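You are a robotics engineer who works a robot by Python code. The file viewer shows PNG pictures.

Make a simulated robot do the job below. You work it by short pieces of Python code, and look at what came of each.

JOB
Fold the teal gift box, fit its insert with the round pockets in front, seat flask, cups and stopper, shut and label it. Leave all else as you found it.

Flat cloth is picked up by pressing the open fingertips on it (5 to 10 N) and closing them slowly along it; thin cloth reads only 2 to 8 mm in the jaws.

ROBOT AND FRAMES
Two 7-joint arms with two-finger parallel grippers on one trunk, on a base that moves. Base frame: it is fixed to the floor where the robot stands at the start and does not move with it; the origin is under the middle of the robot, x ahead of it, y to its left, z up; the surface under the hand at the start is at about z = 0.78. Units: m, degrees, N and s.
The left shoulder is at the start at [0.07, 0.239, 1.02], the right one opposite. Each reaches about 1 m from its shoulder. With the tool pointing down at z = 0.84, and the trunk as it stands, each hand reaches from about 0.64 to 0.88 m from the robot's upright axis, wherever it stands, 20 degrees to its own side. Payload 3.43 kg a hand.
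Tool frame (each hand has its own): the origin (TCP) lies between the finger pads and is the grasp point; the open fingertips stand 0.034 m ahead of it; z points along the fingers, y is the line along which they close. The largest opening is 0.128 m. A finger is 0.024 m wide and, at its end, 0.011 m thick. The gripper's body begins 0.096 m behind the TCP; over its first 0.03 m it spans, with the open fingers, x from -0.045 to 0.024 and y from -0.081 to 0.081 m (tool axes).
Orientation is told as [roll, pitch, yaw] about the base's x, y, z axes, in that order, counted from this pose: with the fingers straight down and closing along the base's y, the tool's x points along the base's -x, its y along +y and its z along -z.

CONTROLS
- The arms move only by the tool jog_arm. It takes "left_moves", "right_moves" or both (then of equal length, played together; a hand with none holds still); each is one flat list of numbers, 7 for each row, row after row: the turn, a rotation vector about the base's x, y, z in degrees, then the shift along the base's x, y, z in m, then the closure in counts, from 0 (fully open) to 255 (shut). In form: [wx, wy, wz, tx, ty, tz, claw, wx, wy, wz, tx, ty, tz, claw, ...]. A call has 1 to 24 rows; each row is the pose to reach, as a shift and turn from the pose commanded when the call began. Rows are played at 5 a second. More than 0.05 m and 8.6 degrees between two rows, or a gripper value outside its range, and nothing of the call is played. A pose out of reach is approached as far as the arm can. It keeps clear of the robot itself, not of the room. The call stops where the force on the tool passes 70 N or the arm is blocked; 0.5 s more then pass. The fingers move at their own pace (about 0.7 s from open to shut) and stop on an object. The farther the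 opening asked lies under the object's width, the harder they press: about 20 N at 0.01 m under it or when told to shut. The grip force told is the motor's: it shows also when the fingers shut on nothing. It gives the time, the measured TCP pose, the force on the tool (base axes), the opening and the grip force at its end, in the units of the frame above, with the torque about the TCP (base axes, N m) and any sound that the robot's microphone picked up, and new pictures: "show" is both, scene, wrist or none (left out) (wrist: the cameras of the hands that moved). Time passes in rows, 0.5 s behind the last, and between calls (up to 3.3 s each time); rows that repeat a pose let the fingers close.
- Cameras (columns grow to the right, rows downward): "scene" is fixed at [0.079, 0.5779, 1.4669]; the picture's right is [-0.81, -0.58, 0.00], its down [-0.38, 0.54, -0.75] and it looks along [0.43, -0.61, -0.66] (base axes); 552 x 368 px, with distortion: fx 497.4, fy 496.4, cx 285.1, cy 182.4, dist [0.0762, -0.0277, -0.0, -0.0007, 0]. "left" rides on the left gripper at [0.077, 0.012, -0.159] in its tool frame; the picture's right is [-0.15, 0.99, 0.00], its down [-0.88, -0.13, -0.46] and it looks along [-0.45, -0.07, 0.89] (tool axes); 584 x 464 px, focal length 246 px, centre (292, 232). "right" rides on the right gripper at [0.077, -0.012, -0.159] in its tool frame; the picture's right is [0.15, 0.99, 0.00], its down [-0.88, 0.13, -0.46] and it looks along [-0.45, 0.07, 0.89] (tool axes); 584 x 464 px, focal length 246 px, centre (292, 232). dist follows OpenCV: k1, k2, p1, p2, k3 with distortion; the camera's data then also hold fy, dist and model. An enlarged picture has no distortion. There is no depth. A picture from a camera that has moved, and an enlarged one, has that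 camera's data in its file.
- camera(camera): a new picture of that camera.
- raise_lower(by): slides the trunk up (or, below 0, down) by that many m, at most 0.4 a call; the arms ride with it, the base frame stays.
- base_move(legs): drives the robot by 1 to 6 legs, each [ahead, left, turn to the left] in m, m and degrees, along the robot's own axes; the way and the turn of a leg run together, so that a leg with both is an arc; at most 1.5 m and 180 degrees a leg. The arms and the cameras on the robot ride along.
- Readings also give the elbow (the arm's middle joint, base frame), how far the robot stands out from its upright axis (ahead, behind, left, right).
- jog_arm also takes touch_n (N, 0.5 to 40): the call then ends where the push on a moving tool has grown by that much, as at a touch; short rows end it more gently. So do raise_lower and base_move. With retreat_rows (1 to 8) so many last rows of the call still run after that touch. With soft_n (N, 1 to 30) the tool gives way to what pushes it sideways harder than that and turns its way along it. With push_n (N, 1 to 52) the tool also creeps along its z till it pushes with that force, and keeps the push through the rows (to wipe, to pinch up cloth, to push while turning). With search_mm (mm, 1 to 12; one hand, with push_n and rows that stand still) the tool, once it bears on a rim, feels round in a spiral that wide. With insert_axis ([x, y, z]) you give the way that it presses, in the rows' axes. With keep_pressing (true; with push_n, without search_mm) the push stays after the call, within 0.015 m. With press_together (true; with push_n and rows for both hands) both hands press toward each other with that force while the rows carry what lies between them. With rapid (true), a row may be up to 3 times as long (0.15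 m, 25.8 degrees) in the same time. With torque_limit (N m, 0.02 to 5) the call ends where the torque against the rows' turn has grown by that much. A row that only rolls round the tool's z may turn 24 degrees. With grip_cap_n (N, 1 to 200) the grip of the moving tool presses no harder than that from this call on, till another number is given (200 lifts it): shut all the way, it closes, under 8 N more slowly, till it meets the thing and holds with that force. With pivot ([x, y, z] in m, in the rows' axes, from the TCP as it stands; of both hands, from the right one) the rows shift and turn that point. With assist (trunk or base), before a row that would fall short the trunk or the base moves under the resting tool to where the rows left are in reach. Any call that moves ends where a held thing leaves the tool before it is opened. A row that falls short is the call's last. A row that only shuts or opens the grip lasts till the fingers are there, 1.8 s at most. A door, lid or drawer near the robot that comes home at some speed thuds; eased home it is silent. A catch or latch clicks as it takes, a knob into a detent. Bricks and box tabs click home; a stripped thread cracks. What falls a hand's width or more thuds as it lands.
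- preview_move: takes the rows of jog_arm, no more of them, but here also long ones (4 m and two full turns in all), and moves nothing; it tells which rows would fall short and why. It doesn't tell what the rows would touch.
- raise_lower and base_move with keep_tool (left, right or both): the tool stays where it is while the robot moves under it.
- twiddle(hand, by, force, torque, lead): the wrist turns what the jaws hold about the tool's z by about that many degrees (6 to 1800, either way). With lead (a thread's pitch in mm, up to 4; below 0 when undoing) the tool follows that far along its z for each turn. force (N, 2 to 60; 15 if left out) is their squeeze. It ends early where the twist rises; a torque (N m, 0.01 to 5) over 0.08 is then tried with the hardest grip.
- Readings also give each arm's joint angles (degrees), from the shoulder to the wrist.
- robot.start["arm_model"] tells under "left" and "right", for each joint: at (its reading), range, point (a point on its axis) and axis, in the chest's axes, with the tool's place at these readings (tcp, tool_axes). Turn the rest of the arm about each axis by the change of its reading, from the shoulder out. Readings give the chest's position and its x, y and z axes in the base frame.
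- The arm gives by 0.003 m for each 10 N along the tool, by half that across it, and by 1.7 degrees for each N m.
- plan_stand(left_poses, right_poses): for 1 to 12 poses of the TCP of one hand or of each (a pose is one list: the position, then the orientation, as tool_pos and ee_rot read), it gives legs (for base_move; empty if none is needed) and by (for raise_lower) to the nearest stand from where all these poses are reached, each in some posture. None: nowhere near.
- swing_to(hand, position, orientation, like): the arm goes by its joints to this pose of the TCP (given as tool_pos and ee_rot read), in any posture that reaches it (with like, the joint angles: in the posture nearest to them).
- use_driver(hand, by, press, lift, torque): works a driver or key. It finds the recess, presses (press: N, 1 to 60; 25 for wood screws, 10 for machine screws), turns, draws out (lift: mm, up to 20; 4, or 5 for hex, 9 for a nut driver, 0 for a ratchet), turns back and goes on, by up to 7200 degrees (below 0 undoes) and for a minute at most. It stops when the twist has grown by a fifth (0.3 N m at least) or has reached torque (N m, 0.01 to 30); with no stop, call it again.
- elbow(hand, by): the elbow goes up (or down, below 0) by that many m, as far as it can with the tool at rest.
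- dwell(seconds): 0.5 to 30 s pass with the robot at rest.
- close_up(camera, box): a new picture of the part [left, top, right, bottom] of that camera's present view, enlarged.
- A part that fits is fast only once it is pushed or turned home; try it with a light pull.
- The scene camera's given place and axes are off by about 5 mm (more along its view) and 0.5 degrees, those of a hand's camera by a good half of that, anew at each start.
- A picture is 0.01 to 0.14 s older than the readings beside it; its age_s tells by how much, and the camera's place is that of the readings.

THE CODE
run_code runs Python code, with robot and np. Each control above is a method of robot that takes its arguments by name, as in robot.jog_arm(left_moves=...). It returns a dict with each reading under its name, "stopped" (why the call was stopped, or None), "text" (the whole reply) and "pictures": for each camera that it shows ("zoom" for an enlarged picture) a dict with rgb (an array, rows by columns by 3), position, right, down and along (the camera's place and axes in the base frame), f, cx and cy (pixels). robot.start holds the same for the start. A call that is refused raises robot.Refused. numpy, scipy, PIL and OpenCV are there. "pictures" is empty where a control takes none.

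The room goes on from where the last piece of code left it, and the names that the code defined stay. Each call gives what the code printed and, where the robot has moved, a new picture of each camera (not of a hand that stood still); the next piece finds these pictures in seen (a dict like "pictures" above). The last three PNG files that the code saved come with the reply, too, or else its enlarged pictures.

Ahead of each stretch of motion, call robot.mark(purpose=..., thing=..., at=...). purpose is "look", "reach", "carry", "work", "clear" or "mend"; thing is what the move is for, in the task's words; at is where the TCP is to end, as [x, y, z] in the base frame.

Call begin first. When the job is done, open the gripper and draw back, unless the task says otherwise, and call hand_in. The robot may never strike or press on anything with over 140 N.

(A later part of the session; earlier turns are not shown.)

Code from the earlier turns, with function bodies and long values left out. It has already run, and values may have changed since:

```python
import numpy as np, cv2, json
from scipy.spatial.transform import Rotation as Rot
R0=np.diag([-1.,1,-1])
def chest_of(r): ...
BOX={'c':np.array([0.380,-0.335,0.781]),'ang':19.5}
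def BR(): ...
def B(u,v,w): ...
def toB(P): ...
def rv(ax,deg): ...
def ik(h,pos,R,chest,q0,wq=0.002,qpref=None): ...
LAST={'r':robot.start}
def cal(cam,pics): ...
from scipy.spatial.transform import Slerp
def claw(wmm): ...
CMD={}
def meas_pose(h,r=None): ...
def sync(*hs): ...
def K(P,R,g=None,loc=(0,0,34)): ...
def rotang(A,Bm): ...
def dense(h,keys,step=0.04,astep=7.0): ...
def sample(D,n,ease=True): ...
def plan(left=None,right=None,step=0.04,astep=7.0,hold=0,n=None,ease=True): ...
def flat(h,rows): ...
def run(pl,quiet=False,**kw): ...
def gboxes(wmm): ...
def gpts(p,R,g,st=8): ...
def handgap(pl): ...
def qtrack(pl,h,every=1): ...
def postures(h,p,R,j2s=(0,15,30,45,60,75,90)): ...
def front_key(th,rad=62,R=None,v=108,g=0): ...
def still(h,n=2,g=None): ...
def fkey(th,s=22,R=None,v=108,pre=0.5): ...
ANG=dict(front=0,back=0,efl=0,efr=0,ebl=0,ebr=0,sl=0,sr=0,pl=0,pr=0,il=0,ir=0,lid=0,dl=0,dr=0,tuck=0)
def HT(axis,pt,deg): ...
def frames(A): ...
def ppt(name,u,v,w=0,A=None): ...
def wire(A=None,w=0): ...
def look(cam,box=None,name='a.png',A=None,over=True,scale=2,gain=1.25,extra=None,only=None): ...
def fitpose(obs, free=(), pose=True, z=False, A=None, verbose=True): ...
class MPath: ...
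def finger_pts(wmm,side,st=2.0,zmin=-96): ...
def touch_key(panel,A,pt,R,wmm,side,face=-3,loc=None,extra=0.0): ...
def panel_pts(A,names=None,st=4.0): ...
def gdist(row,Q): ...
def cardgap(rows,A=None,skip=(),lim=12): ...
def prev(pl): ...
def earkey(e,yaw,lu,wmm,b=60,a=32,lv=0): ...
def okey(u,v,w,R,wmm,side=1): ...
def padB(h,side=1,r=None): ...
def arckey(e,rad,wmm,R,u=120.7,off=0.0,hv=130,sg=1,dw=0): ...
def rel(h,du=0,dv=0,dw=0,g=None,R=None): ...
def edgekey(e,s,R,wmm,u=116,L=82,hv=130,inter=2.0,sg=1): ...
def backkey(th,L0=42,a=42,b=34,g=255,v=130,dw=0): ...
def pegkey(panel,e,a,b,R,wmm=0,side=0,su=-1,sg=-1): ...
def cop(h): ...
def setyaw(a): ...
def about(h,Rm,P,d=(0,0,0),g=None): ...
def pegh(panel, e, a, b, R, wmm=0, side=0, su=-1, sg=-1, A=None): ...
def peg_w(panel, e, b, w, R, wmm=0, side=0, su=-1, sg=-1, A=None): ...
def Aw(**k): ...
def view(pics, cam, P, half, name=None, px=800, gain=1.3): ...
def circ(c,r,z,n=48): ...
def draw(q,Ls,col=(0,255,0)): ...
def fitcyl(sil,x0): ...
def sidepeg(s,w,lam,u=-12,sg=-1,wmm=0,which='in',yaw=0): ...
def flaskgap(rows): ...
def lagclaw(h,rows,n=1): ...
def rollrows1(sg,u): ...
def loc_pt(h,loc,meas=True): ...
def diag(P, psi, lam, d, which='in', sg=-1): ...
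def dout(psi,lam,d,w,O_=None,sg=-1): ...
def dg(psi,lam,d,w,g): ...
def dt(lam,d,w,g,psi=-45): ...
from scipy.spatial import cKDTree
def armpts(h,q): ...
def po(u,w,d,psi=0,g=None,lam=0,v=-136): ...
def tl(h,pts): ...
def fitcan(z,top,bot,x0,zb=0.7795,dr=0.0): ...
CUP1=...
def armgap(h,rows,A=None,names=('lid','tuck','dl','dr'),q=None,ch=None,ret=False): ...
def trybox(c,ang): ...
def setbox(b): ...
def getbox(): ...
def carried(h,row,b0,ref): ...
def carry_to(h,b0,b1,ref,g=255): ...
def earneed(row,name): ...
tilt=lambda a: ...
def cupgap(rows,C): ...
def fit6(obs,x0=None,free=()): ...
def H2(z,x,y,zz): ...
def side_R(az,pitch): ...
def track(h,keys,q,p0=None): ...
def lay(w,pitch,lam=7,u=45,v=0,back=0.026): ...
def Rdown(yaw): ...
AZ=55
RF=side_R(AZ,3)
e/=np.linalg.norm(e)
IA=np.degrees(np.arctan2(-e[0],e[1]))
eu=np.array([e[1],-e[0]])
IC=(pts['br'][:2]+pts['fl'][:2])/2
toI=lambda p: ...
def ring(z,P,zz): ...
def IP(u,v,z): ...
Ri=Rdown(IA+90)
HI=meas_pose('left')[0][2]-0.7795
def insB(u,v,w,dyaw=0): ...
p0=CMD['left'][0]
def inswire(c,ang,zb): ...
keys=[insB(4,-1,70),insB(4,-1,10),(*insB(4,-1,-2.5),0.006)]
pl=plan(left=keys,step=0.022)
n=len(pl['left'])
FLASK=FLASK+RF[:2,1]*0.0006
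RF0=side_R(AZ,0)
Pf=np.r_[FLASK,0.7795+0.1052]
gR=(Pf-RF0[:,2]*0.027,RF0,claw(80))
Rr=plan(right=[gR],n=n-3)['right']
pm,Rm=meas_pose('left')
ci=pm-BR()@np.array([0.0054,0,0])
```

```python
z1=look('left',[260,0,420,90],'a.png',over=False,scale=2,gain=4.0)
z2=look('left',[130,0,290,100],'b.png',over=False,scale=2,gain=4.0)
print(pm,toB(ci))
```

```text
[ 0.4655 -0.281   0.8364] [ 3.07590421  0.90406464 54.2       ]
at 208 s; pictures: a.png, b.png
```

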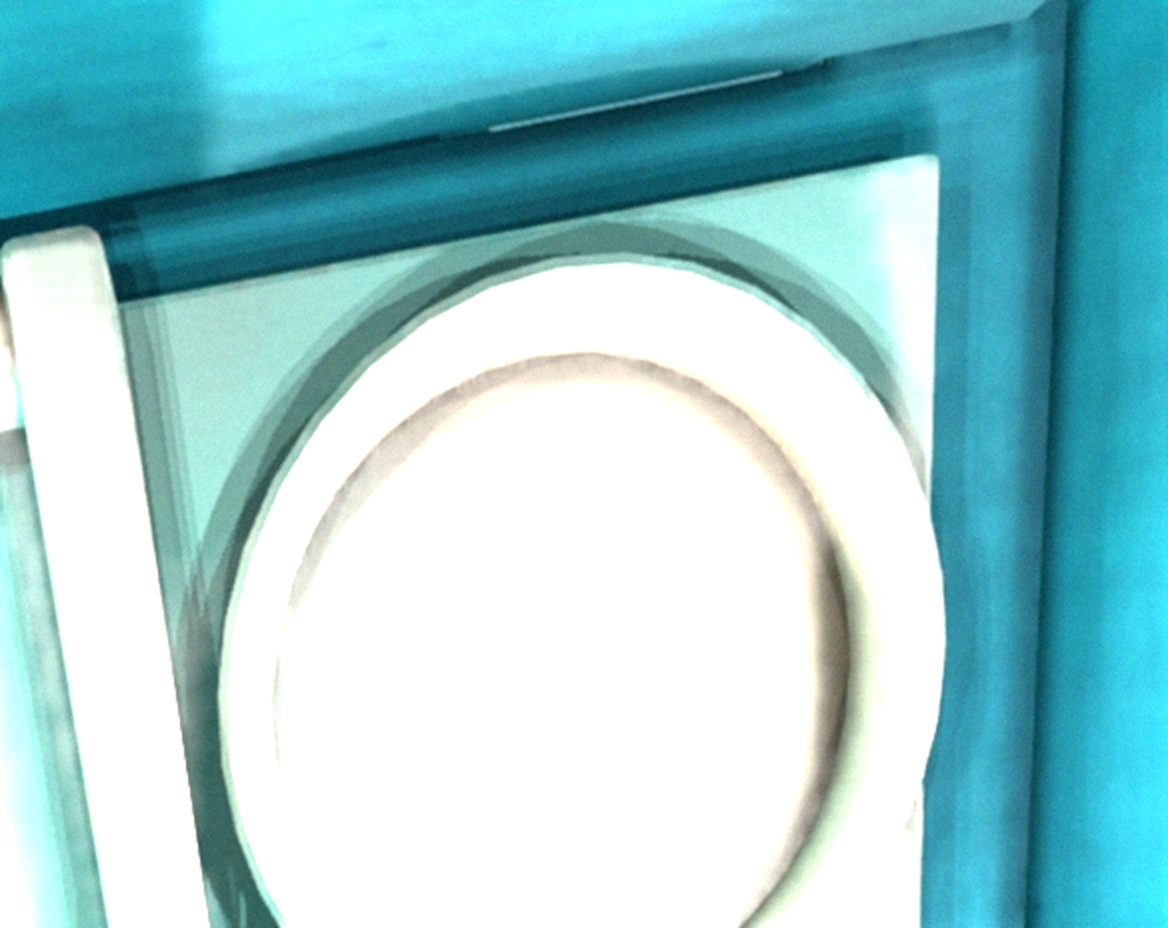

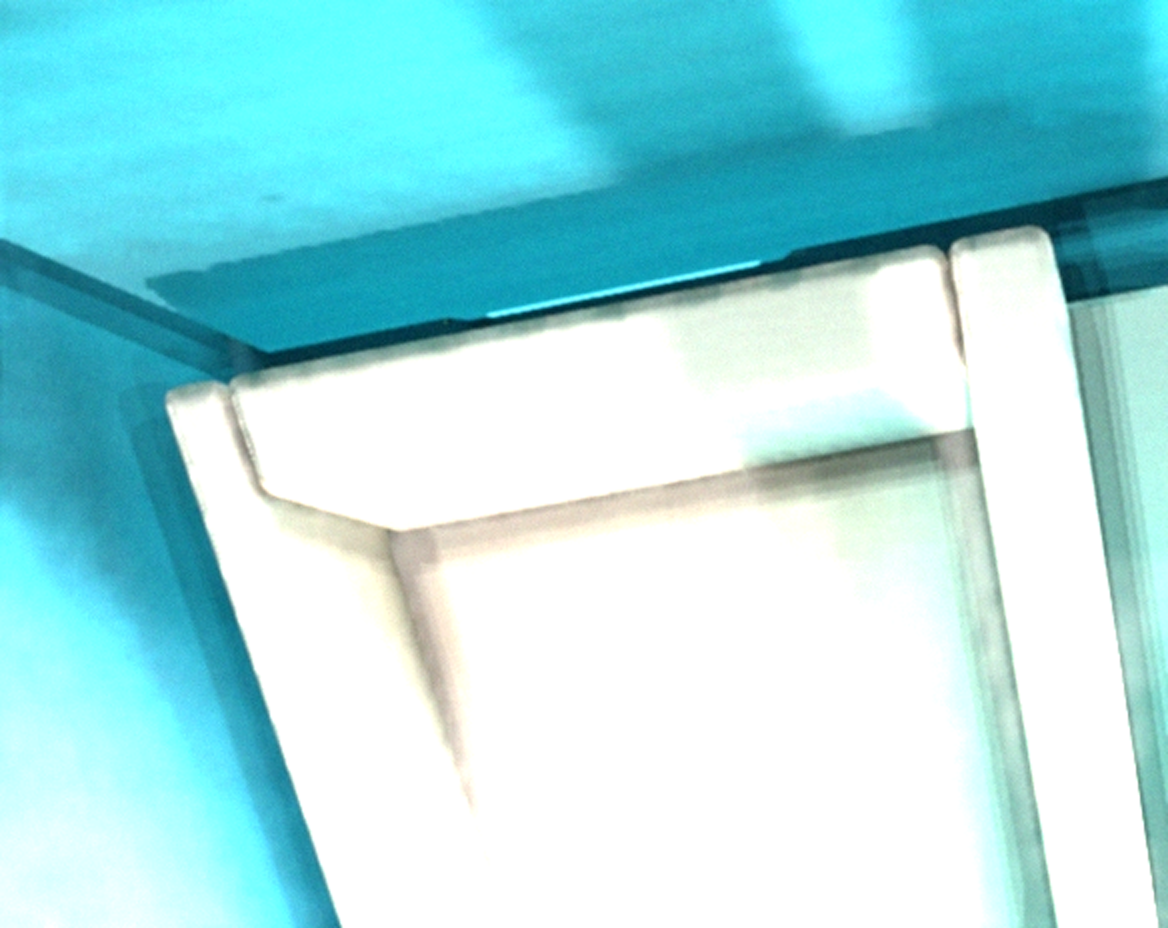

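```python
z0=BOX['c'][2]
for nm,z,p,w in (('plate fr',z1,(938,154),3),('plate foot',z1,(120,302),3),('wall base',z1,(440,137),1.2),('wall base2',z1,(1005,22),1.2),('tab',z1,(630,101),0),('front base',z1,(1062,150),0),('front base2',z1,(1027,900),0),('wall base3',z2,(270,351),1.2),('back top r',z2,(166,395),33),('div top',z2,(1048,226),33)):
    print(nm,toB(H2(z,*p,z0+w/1000)).round(1))
```

```text
plate fr [ -71.4 -117.3    3. ]
plate foot [   5.3 -117.7    3. ]
wall base [ -26.2 -125.8    1.2]
wall base2 [ -77.8 -126.2    1.2]
tab [ -44.1 -126.     0. ]
front base [ -83.9 -116.4    0. ]
front base2 [-84.1 -51.3   0. ]
wall base3 [  82.4 -125.8    1.2]
back top r [  80.  -117.2   33. ]
div top [   5.5 -117.2   33. ]
at 208 s; pictures: none, as the robot has not moved
```

```python
INSB=np.array([4.3,-1.2])
pm,Rm=meas_pose('right');FLoc=Rm.T@(np.r_[FLASK,0.7795+0.1055]-pm);FAx=Rm.T@np.array([0,0,1.]);print(FLoc*1000,FAx)
def flaskpts(row,st=12):
    c=row[0]+row[1]@FLoc;a=row[1]@FAx;return np.array([c+a*s for s in np.linspace(-0.1055+0.0,0.1055,st)]),a
def flaskcard(rows,A=None):
    PP=panel_pts(A or ANG,st=6);out=[]
    for row in rows:
        c=row[0]+row[1]@FLoc;a=row[1]@FAx;best=(1e9,'')
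        for k,Q in PP.items():
            W=BOX['c']+Q@BR().T/1000-c;s=W@a;rr=np.linalg.norm(W-s[:,None]*a,axis=1)
            d=np.hypot(np.maximum(np.abs(s)-0.1055,0),np.maximum(rr-0.0286,0)).min()*1000;best=min(best,(round(d),k))
        out.append(best)
    return out
def layrow(u,v,w,lam=8):
    Rf=BR()@rv('v',-lam)@rv('w',-90)@R0
    # take out the flask's small skew in the grip
    a=Rf@FAx;ax=np.cross(a,BR()[:,1]);Rf=Rot.from_rotvec(ax).as_matrix()@Rf
    return (B(u,v,w)-Rf@FLoc,Rf,255)
p0,Rr0=CMD['right'];fin=layrow(40,-1.2,118);mid=Slerp([0,1],Rot.from_matrix([Rr0,fin[1]]))
keysR=[(p0+np.array([0,0,0.03]),Rr0,255,0.025),(p0+np.array([-0.02,0.01,0.085]),mid(0.08).as_matrix(),255),(np.array([0.50,-0.54,1.01]),mid(0.5).as_matrix(),255),layrow(15,-70,150),fin]
Rr=plan(right=keysR,astep=7)['right'];n=len(Rr)
pl0,Rl0=CMD['left'];Rc=Rdown(98.5)
keysL=[(pl0+np.array([0,0,0.04]),Rl0,claw(17)),(pl0+np.array([-0.008,0.005,0.095]),Rl0,claw(17)),(np.array([0.39,-0.12,0.955]),Rc,claw(60)),(np.r_[CUP1[:2],0.90],Rc,claw(84))]
Lr=[(pl0+np.array([0,0,0.002]),Rl0,claw(17))]*1+plan(left=keysL)['left']
Lr=[(p,R,claw(17) if i<5 else g) for i,(p,R,g) in enumerate(Lr)];print(len(Lr),n);Lr+=[Lr[-1]]*(n-len(Lr))
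pl={'left':Lr,'right':Rr}
print(handgap(pl),flaskcard(Rr));cardgap(Lr,lim=12);print('R');cardgap(Rr,lim=15)
print([round(min(gdist_ for gdist_ in [cKDTree(gpts(*Lr[i])).query(flaskpts(Rr[i])[0])[0].min()])*1000-29) for i in range(n)])
print(armgap('right',Rr[::2]+[layrow(44.3,-1.2,45)],ret=True));prev(pl);cardgap([layrow(44.3,-1.2,45)],lim=15)
```

```text
[4.94368344e-01 4.54324199e-03 2.72464583e+01] [ 0.99998629 -0.00392755 -0.00346261]
13 19
[273, 276, 269, 264, 279, 294, 309, 325, 337, 346, 350, 339, 313, 271, 229, 188, 154, 125, 111] [(166, 'dr'), (162, 'dr'), (153, 'dr'), (131, 'dr'), (108, 'dr'), (87, 'dr'), (72, 'dr'), (64, 'dr'), (63, 'dr'), (58, 'dr'), (54, 'dr'), (53, 'lid'), (53, 'lid'), (54, 'lid'), (49, 'pr'), (45, 'ir'), (33, 'ir'), (20, 'ir'), (23, 'ir')]
  row 0 {'lid': 9}
  row 1 {'lid': 11}
R
  row 17 {'tuck': 12}
  row 18 {'lid': 8, 'tuck': 6}
[257, 251, 236, 213, 217, 222, 228, 235, 241, 245, 249, 250, 239, 216, 197, 183, 168, 160, 158]
([(384, 57, 0), (383, 55, 0), (352, 43, 0), (320, 32, 0), (292, 24, 0), (246, 21, 0), (182, 22, 0), (133, 22, 0), (103, 18, 0), (79, 21, 0), (58, 27, 0)], [[10, 55, -24, 74, -14, 49, -115], [7, 66, -25, 89, -15, 40, -110], [16, 74, -35, 101, -28, 29, -97], [31, 77, -47, 112, -63, 28, -63], [40, 73, -49, 120, -91, 44, -35], [50, 62, -54, 123, -105, 63, -23], [59, 50, -61, 122, -111, 80, -17], [66, 38, -70, 117, -113, 93, -13], [70, 26, -78, 109, -114, 97, -12], [70, 21, -81, 102, -115, 94, -12], [66, 20, -85, 97, -121, 88, -14]])
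19 rows; every row is in reach
  row 0 {'lid': -4}
at 208 s; pictures: scene, z.png
```

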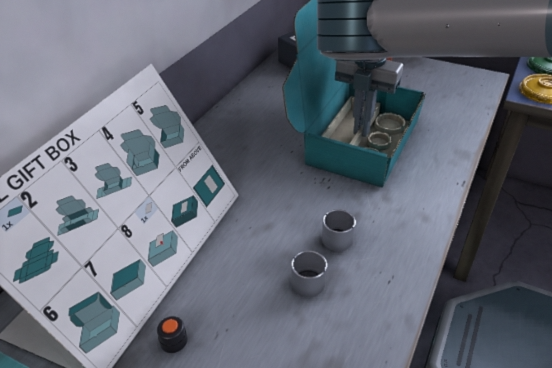

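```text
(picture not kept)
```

```python
robot.mark(purpose='carry',thing='flask',at=[float(x) for x in layrow(44.3,-1.2,45)[0]])
r=run(pl)
def flaskwire(row,L=0.1055):
    c=row[0]+row[1]@FLoc;a=row[1]@FAx;b=np.cross(a,[0.3,0.2,1]);b/=np.linalg.norm(b);d=np.cross(a,b);t=np.linspace(0,2*np.pi,40,endpoint=False)
    return [c+a*s+0.0286*(np.cos(t)[:,None]*b+np.sin(t)[:,None]*d) for s in (-L,L)]
def insW(): return inswire(B(INSB[0],INSB[1],0),BOX['ang'],BOX['c'][2])
mp=meas_pose('right');print(toB(mp[0]+mp[1]@FLoc),BR().T@mp[1]@FAx)
zr=look('right',[100,0,500,320],'a.png',over=True,scale=2,gain=1.4,extra=insW()+flaskwire(mp),only=['pr','pl'])
zl=look('left',None,'b.png',over=True,scale=2,gain=1.3,extra=[circ(CUP1,CUP1[2],zz) for zz in (0.781,0.7795+CUP1[3])]+flaskwire(mp),only=['pr','pl'])
zs=look('scene',[280,20,440,195],'c.png',over=True,scale=2,gain=1.3,extra=insW()+flaskwire(mp),only=['pr','pl'])
```

```text
t 212.7 stopped: None
  left tcp [0.3505, 0.0165, 0.8993] rot [0.1, 0.1, 98.3] tipB [-61.3 312.1  83.1] F_B [-0.1  0.6  0.8] w 0.0843 g 0.0 q [92, 52, -115, 121, -102, 70, -19]
  right tcp [0.4952, -0.2776, 0.9289] rot [7.9, -0.5, -81.8] tipB [ 43.   -0.4 113. ] F_B [-0.7  0.2 -2. ] w 0.0571 g 20.1 q [72, 21, -82, 103, -114, 94, -10]
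  > left joints allow a turn about the tool's z of: [150.0, -190.0]
  > right joints allow a turn about the tool's z of: [190.0, -170.0]
  > stops so far: 1, the hardest at 77 N
[4.21029085e+01 1.15988231e-01 1.19709463e+02] [ 8.69688584e-04  9.99982589e-01 -5.83660382e-03]
at 213 s; pictures: scene, right, left, a.png, b.png, c.png
```

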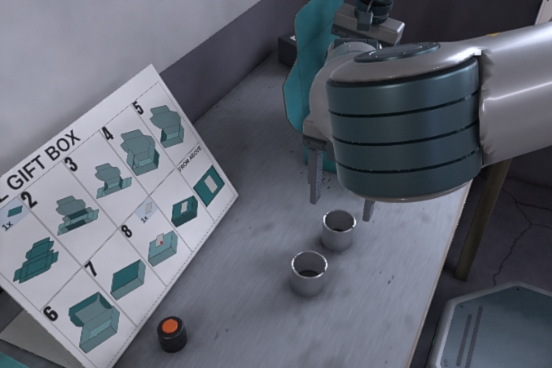

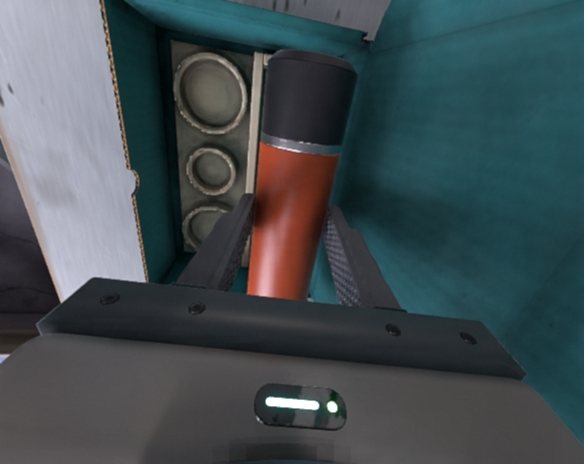

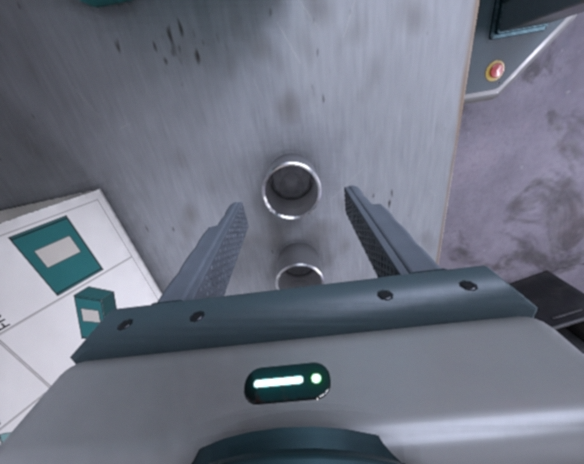

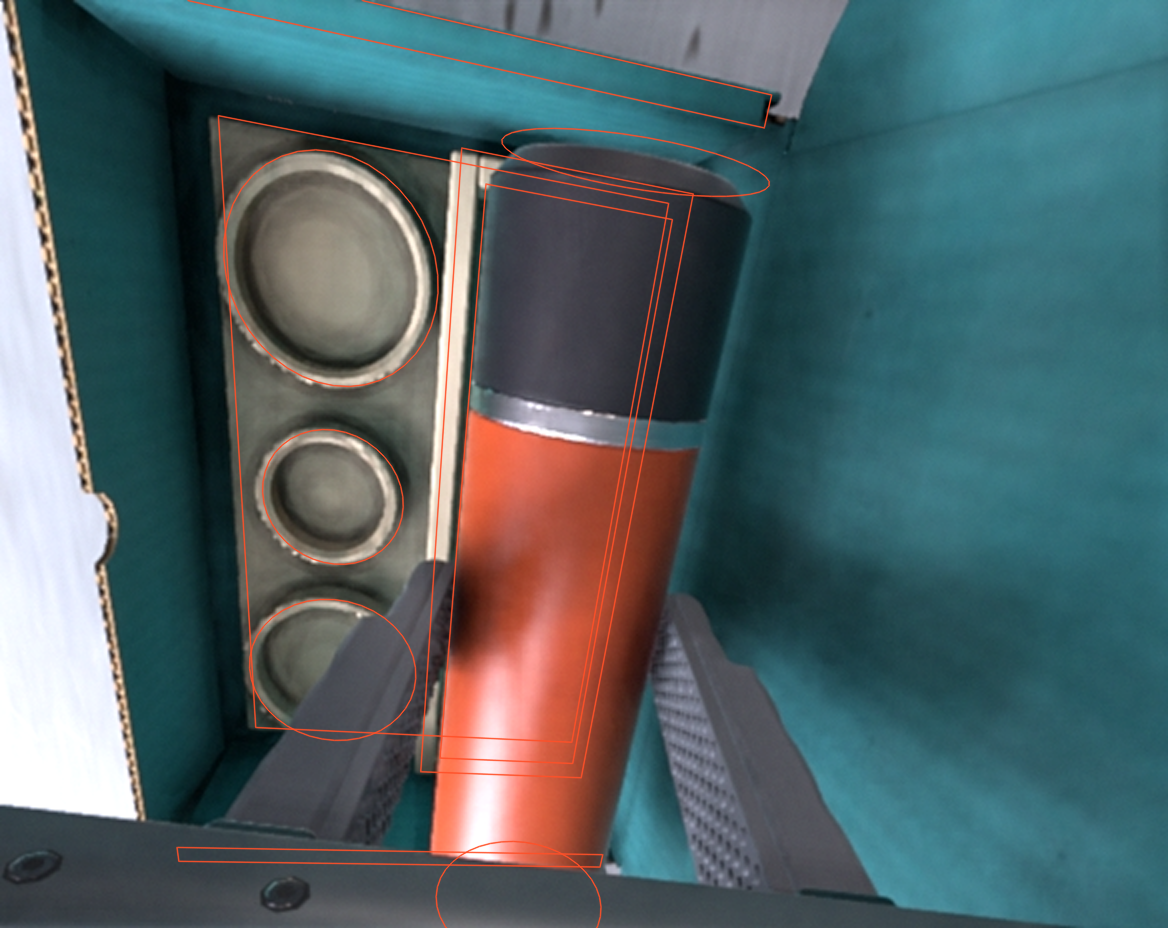

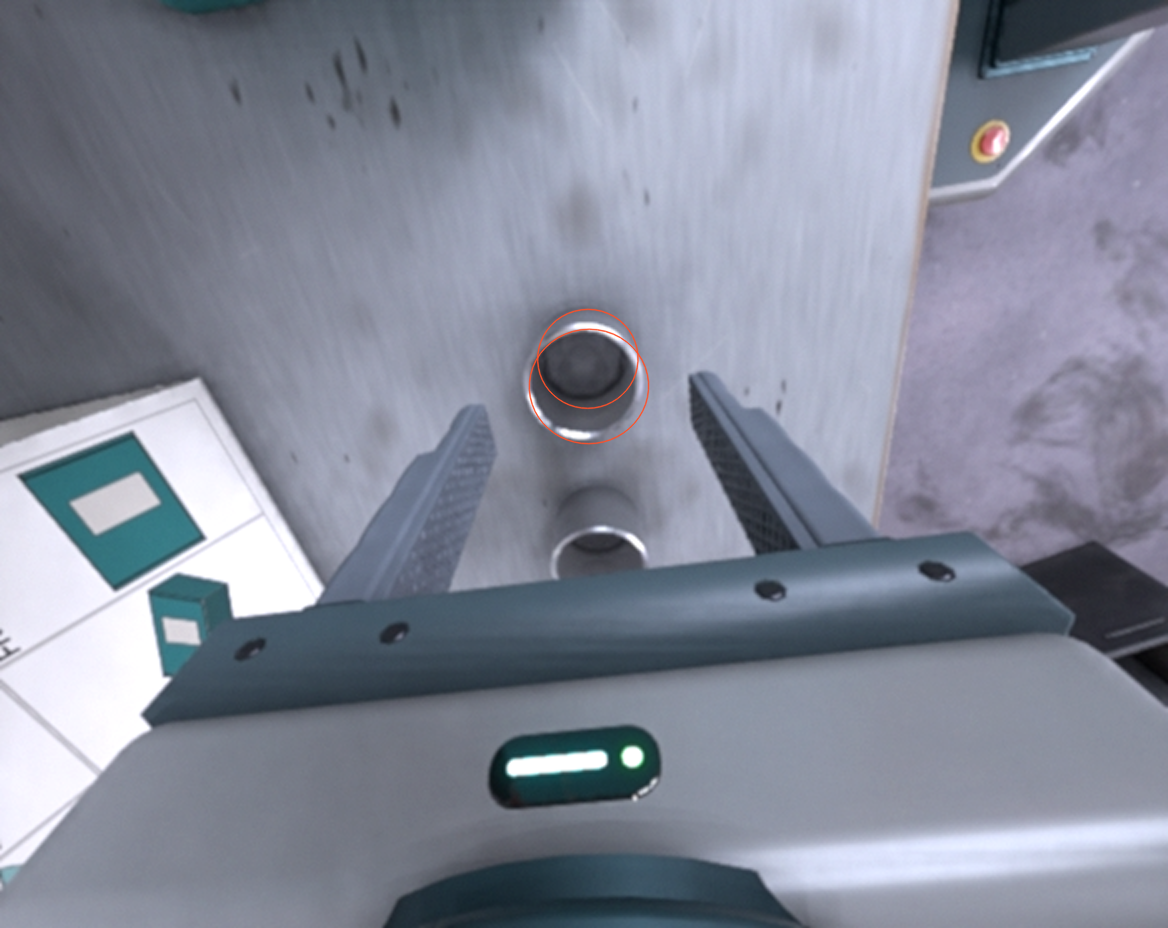

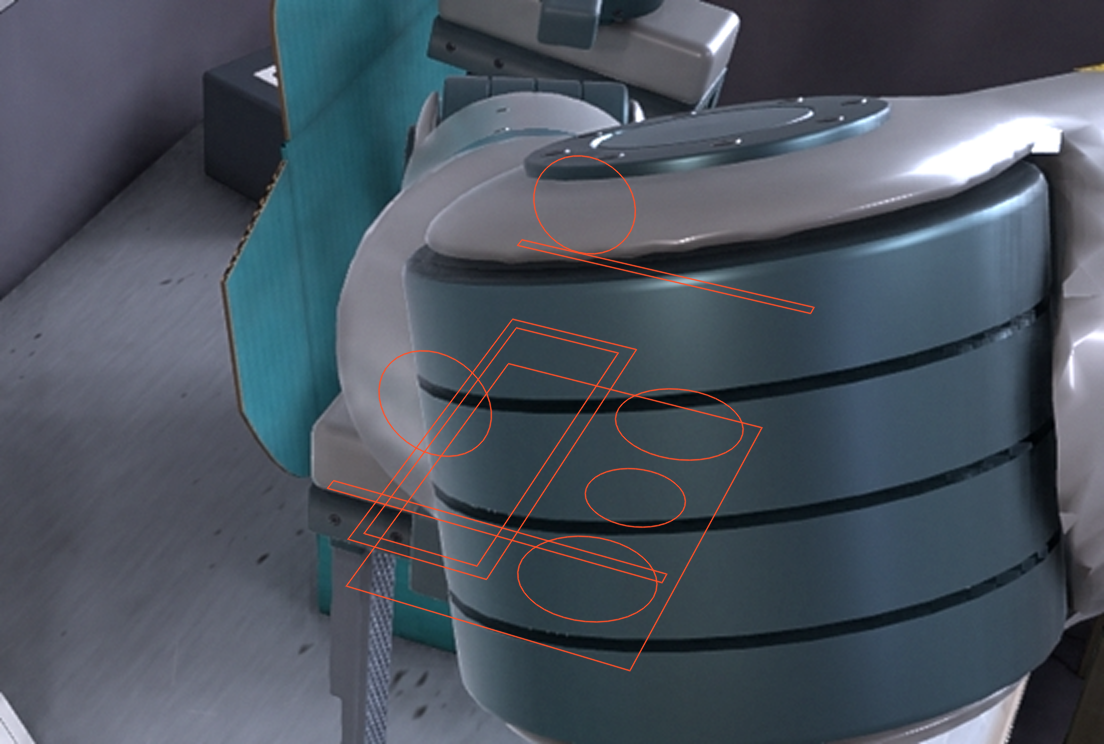

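```python
z2=look('left',[255,145,330,225],'a.png',over=False,scale=1.5,gain=1.1)
im=np.asarray(z2['rgb']).astype(float)
x=ring(zl,[(524,380),(644,380),(585,322),(584,439)],0.7795+0.052);print(x,CUP1)
C1=(x[:2]*0.7+CUP1[:2]*0.3)
HC=0.0335+0.034   # TCP above the cup's foot
Lr=plan(left=[(np.r_[C1,0.7795+HC],Rc,claw(84))],n=4)['left'];Lr+=[(Lr[-1][0],Rc,claw(68)),(Lr[-1][0],Rc,255),(Lr[-1][0],Rc,255)]
Rr=plan(right=[layrow(41.5,-2.2,66)],n=5)['right'];Rr+=[Rr[-1]]*2
r=run({'left':Lr,'right':Rr})
mp=meas_pose('right');print(toB(mp[0]+mp[1]@FLoc),BR().T@mp[1]@FAx)
zr=look('right',[200,0,420,160],'a.png',over=False,scale=2,gain=1.6,extra=insW()+flaskwire(mp))
zl=look('left',[215,130,375,270],'b.png',over=False,scale=2,gain=1.2)
```

```text
[0.35504357 0.01184665 0.02909315] [0.35264953 0.0147859  0.02894211 0.05202596]
t 214.9 stopped: None
  left tcp [0.3555, 0.0149, 0.8476] rot [-0.1, -0.1, 98.3] tipB [-56.5 309.9  31.4] F_B [0.8 0.4 0.7] w 0.057 g 20.1 q [86, 50, -116, 117, -108, 65, -19]
  right tcp [0.4971, -0.2784, 0.8757] rot [7.9, -0.6, -81.8] tipB [44.8 -1.6 59.8] F_B [ 0.8  0.1 -3.3] w 0.0571 g 20.5 q [68, 21, -85, 99, -119, 89, -12]
  > left joints allow a turn about the tool's z of: [160.0, -200.0]
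  > right joints allow a turn about the tool's z of: [210.0, -170.0]
  > stops so far: 1, the hardest at 77 N
[43.86354443 -1.00316944 66.50905243] [ 8.69627272e-04  9.99970879e-01 -7.58187694e-03]
at 215 s; pictures: scene, right, left, a.png, b.png
```

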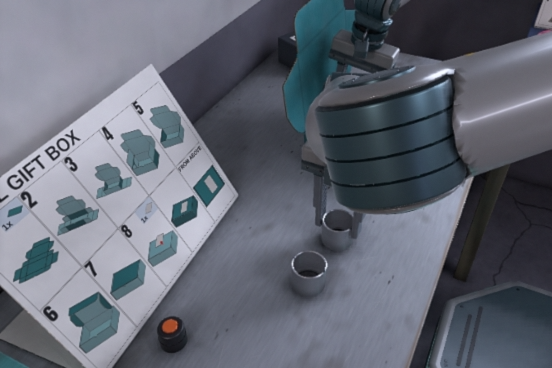

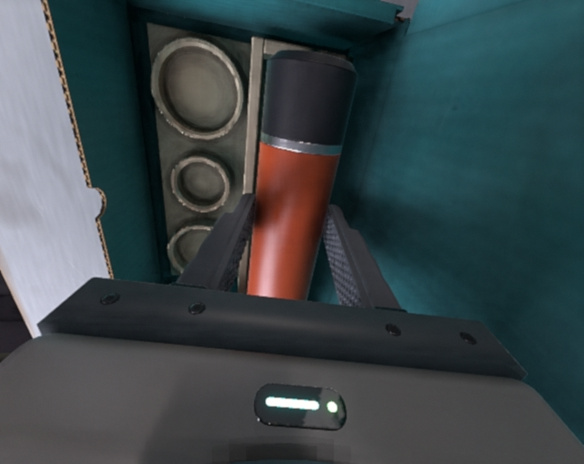

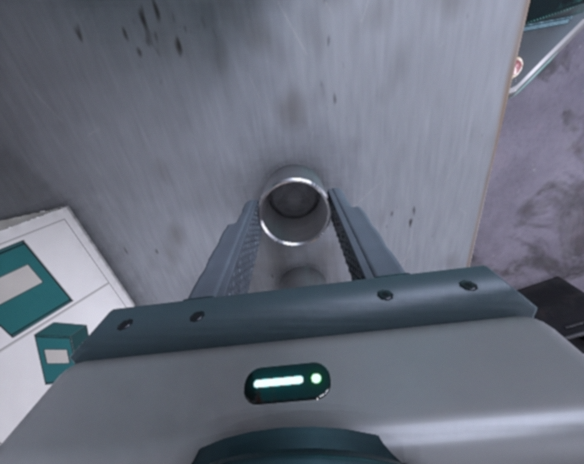

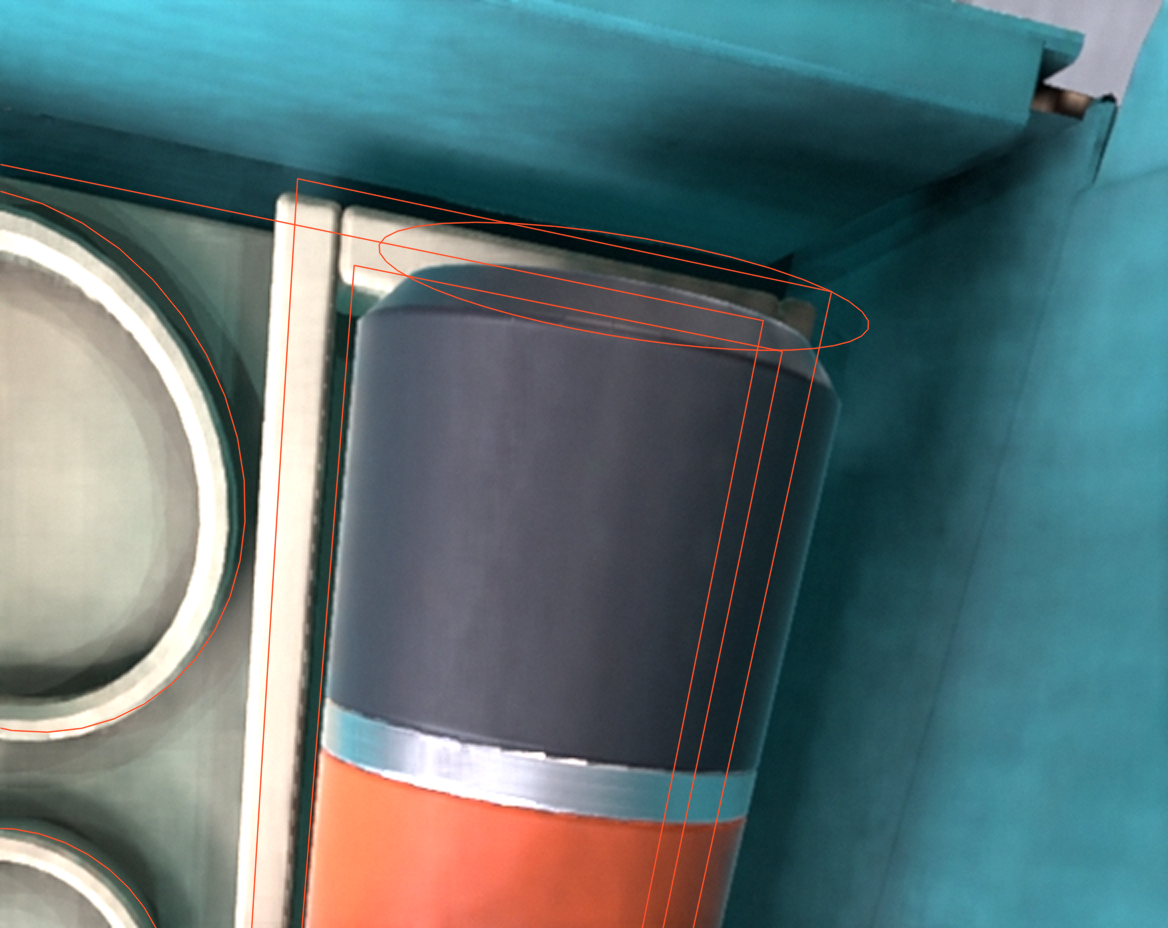

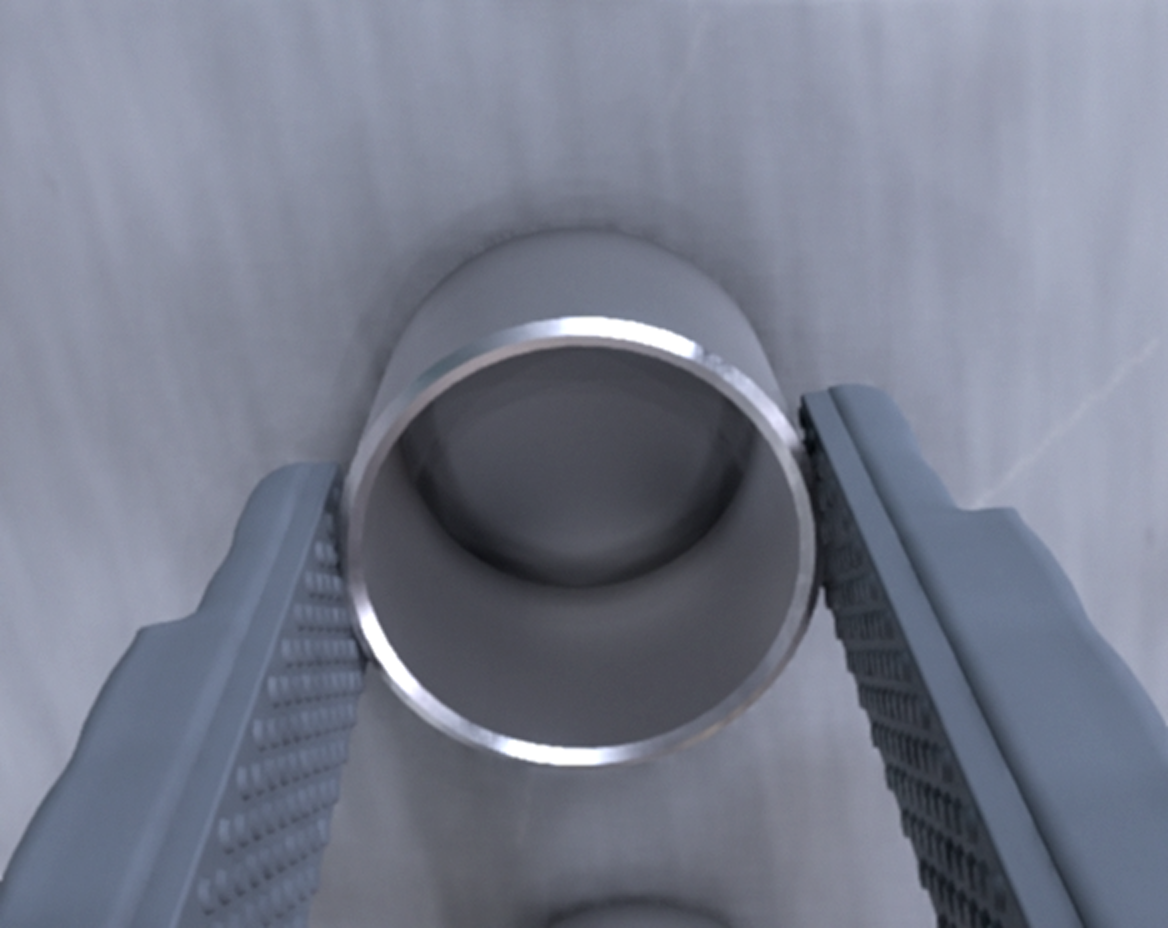

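```python
Rr=[layrow(41.5,-2.4,w) for w in (61,56,52,48,45,42.5,40)]
r=run({'right':Rr},touch_n=5)
mp=meas_pose('right');print(toB(mp[0]+mp[1]@FLoc),BR().T@mp[1]@FAx,r['right_wrist_torque'])
zr=look('right',[160,0,420,260],'a.png',over=False,scale=2,gain=1.6,extra=insW())
```

```text
t 216.9 stopped: stopped in row 7 (right hand): the force on the tool changed by as much as was asked; the commanded pose now lies on the row's line, as far along as the tool got
  left tcp [0.3552, 0.0147, 0.8476] rot [0.0, 0.0, 98.3] tipB [-56.9 309.7  31.4] F_B [-0.9 -0.7  0.8] w 0.057 g 19.8 q [86, 50, -116, 117, -108, 65, -19]
  right tcp [0.4956, -0.2798, 0.8554] rot [7.9, -0.4, -81.8] tipB [43.1 -2.6 39.5] F_B [ 0.1  0.7 -2.2] w 0.0571 g 20.1 q [67, 20, -86, 98, -120, 87, -12]
  > right joints allow a turn about the tool's z of: [210.0, -170.0]
  > stops so far: 1, the hardest at 77 N
  > stopped in row 7 (right hand): the force on the tool changed by as much as was asked; the commanded pose now lies on the row's line, as far along as the tool got
[42.17358077 -2.07186412 46.20995597] [ 8.69733947e-04  9.99991252e-01 -4.09131293e-03] [0.02, 0.05, 0.0]
at 217 s; pictures: scene, right, a.png
```

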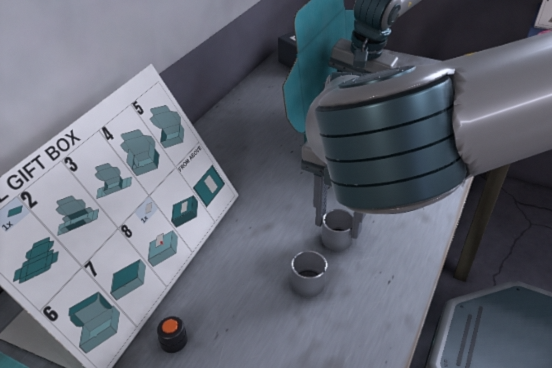

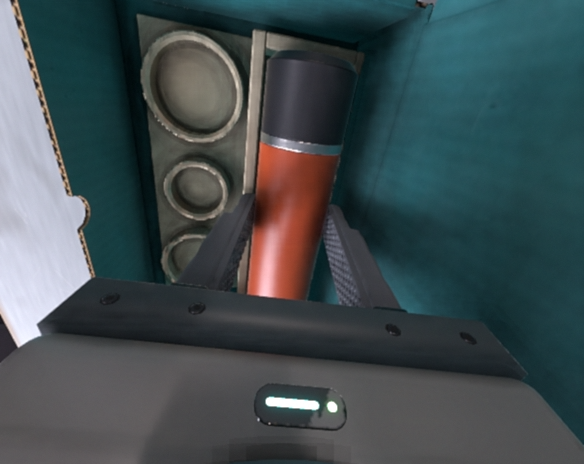

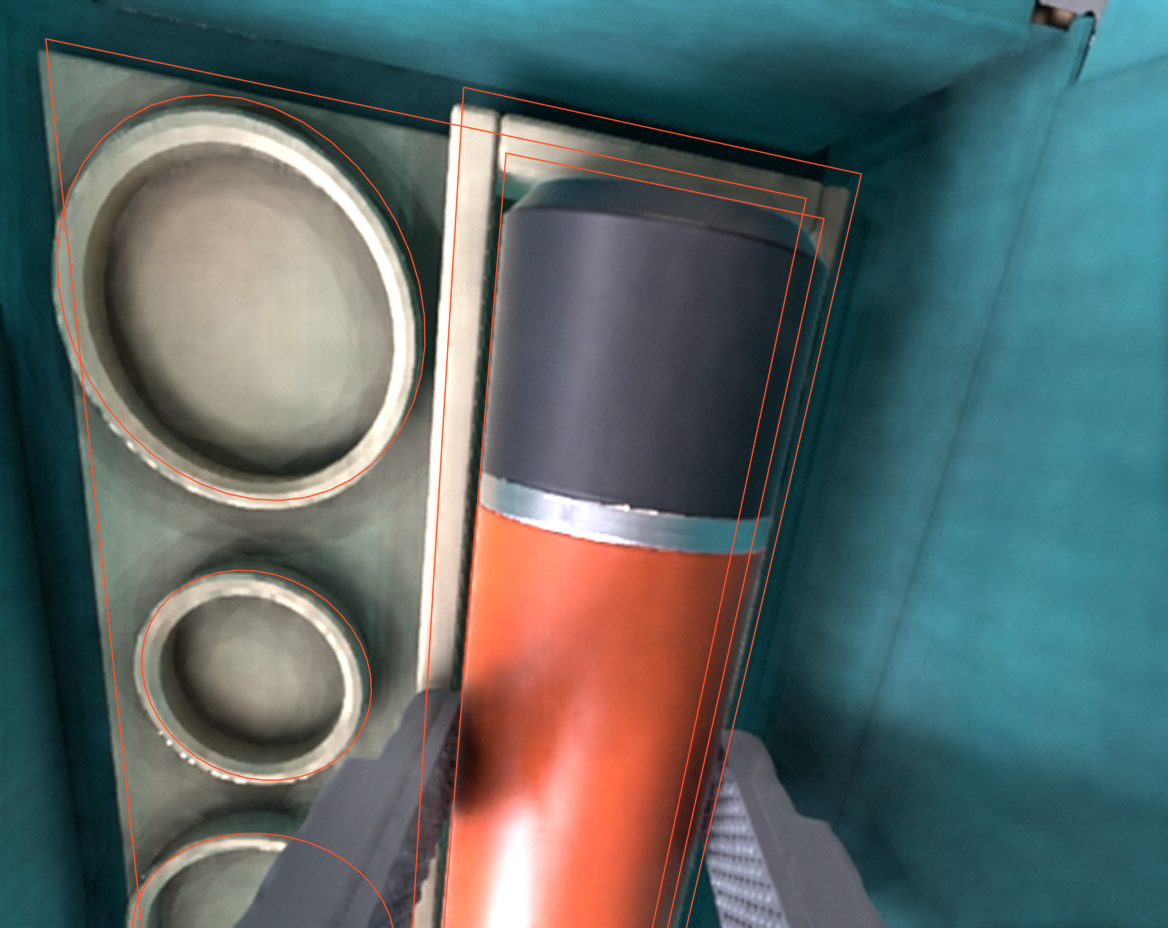

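```python
def flapkey(sg,lid,al,beta=0,cam=1,s=122,t=36,d=10,back=0,tw=0):
    k='dl' if sg>0 else 'dr';T=frames(Aw(lid=lid,**{k:al}))[k]
    es=T[:3,0];et=T[:3,1]*sg;b=np.radians(beta);z=-es*np.cos(b)-et*np.sin(b)
    x=cam*(et*np.cos(b)-es*np.sin(b))   # cam=1: camera toward the flap's free edge
    R=np.c_[x,np.cross(z,x),z];P=(T@np.array([164.6+s,sg*(122+t),-1.3,1]))[:3]-z*back
    return K(B(*P),BR()@R@rv('w',tw),claw(d))
seq=lambda:[(0,0,70),(0,0,0),(4,25,0),(8,50,0),(12,75,0),(16,96,0),(30,96,0),(44,96,0),(58,96,0),(58,96,60)]
ch0=chest_of(LAST['r'])
for dz,dx in ((0,0),(0.12,0),(0.18,0),(0.12,-0.08)):
    ch=(ch0[0]+np.array([dx,0,dz]),ch0[1])
    for cam in (1,-1):
        for beta in (0,15):
            o=[]
            for h,sg in (('left',1),('right',-1)):
                q=np.array([70,25,-85,95,-100,90,-170 if cam>0 else 0.]);worst=1e9;we=0;Q=[]
                for lid,al,bk in seq():
                    k=flapkey(sg,lid,al,beta,cam,back=bk);q,ep,er,mg=ik(h,k[0],k[1],ch,q,wq=0.02);worst=min(worst,mg);we=max(we,ep*1000+er);Q.append(q.round().astype(int).tolist())
                o.append((round(worst),round(we),Q[0],Q[-1]))
            print(dz,dx,'cam',cam,'beta',beta,o)
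ch=ch0
```

```text
0 0 cam 1 beta 0 [(1, 69, [118, 21, -126, 107, -90, 58, -171], [86, 10, -127, 143, -157, 114, -35]), (1, 72, [129, 21, -146, 113, -95, 41, -171], [92, 13, -141, 143, -159, 108, -27])]
0 0 cam 1 beta 15 [(1, 66, [128, 23, -146, 113, -95, 26, -171], [95, -11, -146, 141, -147, 114, -5]), (1, 74, [128, 32, -146, 115, -101, 32, -171], [90, 8, -146, 143, -163, 114, -20])]
0 0 cam -1 beta 0 [(1, 11, [89, 23, -80, 79, -88, 102, -33], [86, 10, -127, 143, -157, 114, 145]), (1, 42, [88, 31, -80, 82, -88, 102, -39], [92, 14, -140, 143, -160, 108, 152])]
0 0 cam -1 beta 15 [(1, 20, [83, 31, -72, 83, -84, 95, -38], [94, -8, -146, 141, -151, 114, 171]), (1, 41, [82, 39, -71, 82, -83, 96, -45], [90, 8, -146, 143, -163, 114, 160])]
0.12 0 cam 1 beta 0 [(1, 54, [116, 11, -146, 104, -95, 36, -171], [82, 1, -146, 131, -163, 105, -21]), (1, 59, [115, 21, -146, 108, -102, 39, -171], [83, 11, -146, 135, -163, 104, -24])]
0.12 0 cam 1 beta 15 [(1, 54, [114, 22, -146, 107, -102, 24, -171], [75, -2, -146, 124, -163, 114, -20]), (1, 62, [114, 31, -146, 109, -109, 28, -171], [76, 6, -146, 129, -163, 114, -21])]
0.12 0 cam -1 beta 0 [(1, 7, [80, 23, -84, 79, -95, 93, -35], [82, 1, -146, 131, -163, 105, 159]), (1, 21, [79, 31, -83, 81, -95, 93, -40], [83, 11, -146, 135, -163, 104, 156])]
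0.12 0 cam -1 beta 15 [(1, 24, [74, 31, -76, 81, -91, 86, -42], [75, -2, -146, 124, -163, 114, 160]), (1, 36, [73, 38, -74, 81, -89, 87, -49], [76, 6, -146, 129, -163, 114, 159])]
0.18 0 cam 1 beta 0 [(1, 50, [109, 11, -146, 100, -98, 35, -171], [76, 1, -146, 122, -163, 102, -23]), (1, 54, [109, 20, -146, 103, -105, 38, -171], [77, 10, -146, 126, -163, 101, -26])]
0.18 0 cam 1 beta 15 [(1, 50, [108, 22, -146, 103, -106, 23, -171], [68, -3, -146, 114, -163, 114, -21]), (1, 56, [107, 31, -146, 105, -113, 25, -171], [69, 5, -146, 118, -163, 114, -21])]
0.18 0 cam -1 beta 0 [(1, 13, [75, 22, -86, 76, -98, 89, -36], [76, 1, -146, 122, -163, 102, 157]), (1, 26, [75, 30, -85, 79, -98, 88, -42], [77, 10, -146, 126, -163, 101, 154])]
0.18 0 cam -1 beta 15 [(1, 27, [70, 30, -77, 78, -93, 82, -44], [68, -3, -146, 114, -163, 114, 159]), (1, 40, [69, 37, -76, 78, -91, 82, -51], [69, 5, -146, 118, -163, 114, 159])]
0.12 -0.08 cam 1 beta 0 [(1, 69, [113, 9, -146, 94, -96, 34, -171], [88, 3, -146, 122, -163, 91, -24]), (1, 73, [112, 20, -146, 98, -105, 37, -171], [89, 16, -146, 127, -163, 88, -30])]
0.12 -0.08 cam 1 beta 15 [(1, 66, [111, 18, -146, 96, -102, 21, -171], [79, -3, -146, 116, -163, 108, -22]), (1, 74, [111, 29, -146, 99, -111, 24, -171], [80, 8, -146, 121, -163, 108, -24])]
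0.12 -0.08 cam -1 beta 0 [(1, 3, [81, 12, -84, 53, -96, 93, -50], [88, 3, -146, 122, -163, 91, 156]), (1, 18, [81, 23, -83, 57, -96, 93, -55], [89, 16, -146, 127, -163, 88, 150])]
0.12 -0.08 cam -1 beta 15 [(1, 17, [77, 21, -75, 57, -90, 88, -55], [79, -3, -146, 116, -163, 108, 158]), (1, 34, [76, 29, -74, 57, -89, 89, -63], [80, 8, -146, 121, -163, 108, 156])]
at 217 s; pictures: none, as the robot has not moved
```

```python
print(claw(64),claw(57),claw(0),claw(128))
print(K(np.array([0,0,1.]),Rdown(0),0))
print(layrow(42.2,-2.1,46.2))
z1=look('right',name='a.png',over=False)
z2=look('left',name='b.png',over=False)
z3=look('scene',name='c.png',over=False)
```

```text
127.5 141.4453125 255.0 0.0
(array([0.   , 0.   , 1.034]), array([[-1.,  0.,  0.],
       [ 0.,  1.,  0.],
       [ 0.,  0., -1.]]), 0)
(array([ 0.49560011, -0.27994338,  0.85538195]), array([[-0.14348419,  0.97996287,  0.13814872],
       [ 0.98964841,  0.14248528,  0.01714542],
       [-0.00288228,  0.13917876, -0.99026308]]), 255)
at 217 s; pictures: a.png, b.png, c.png
```

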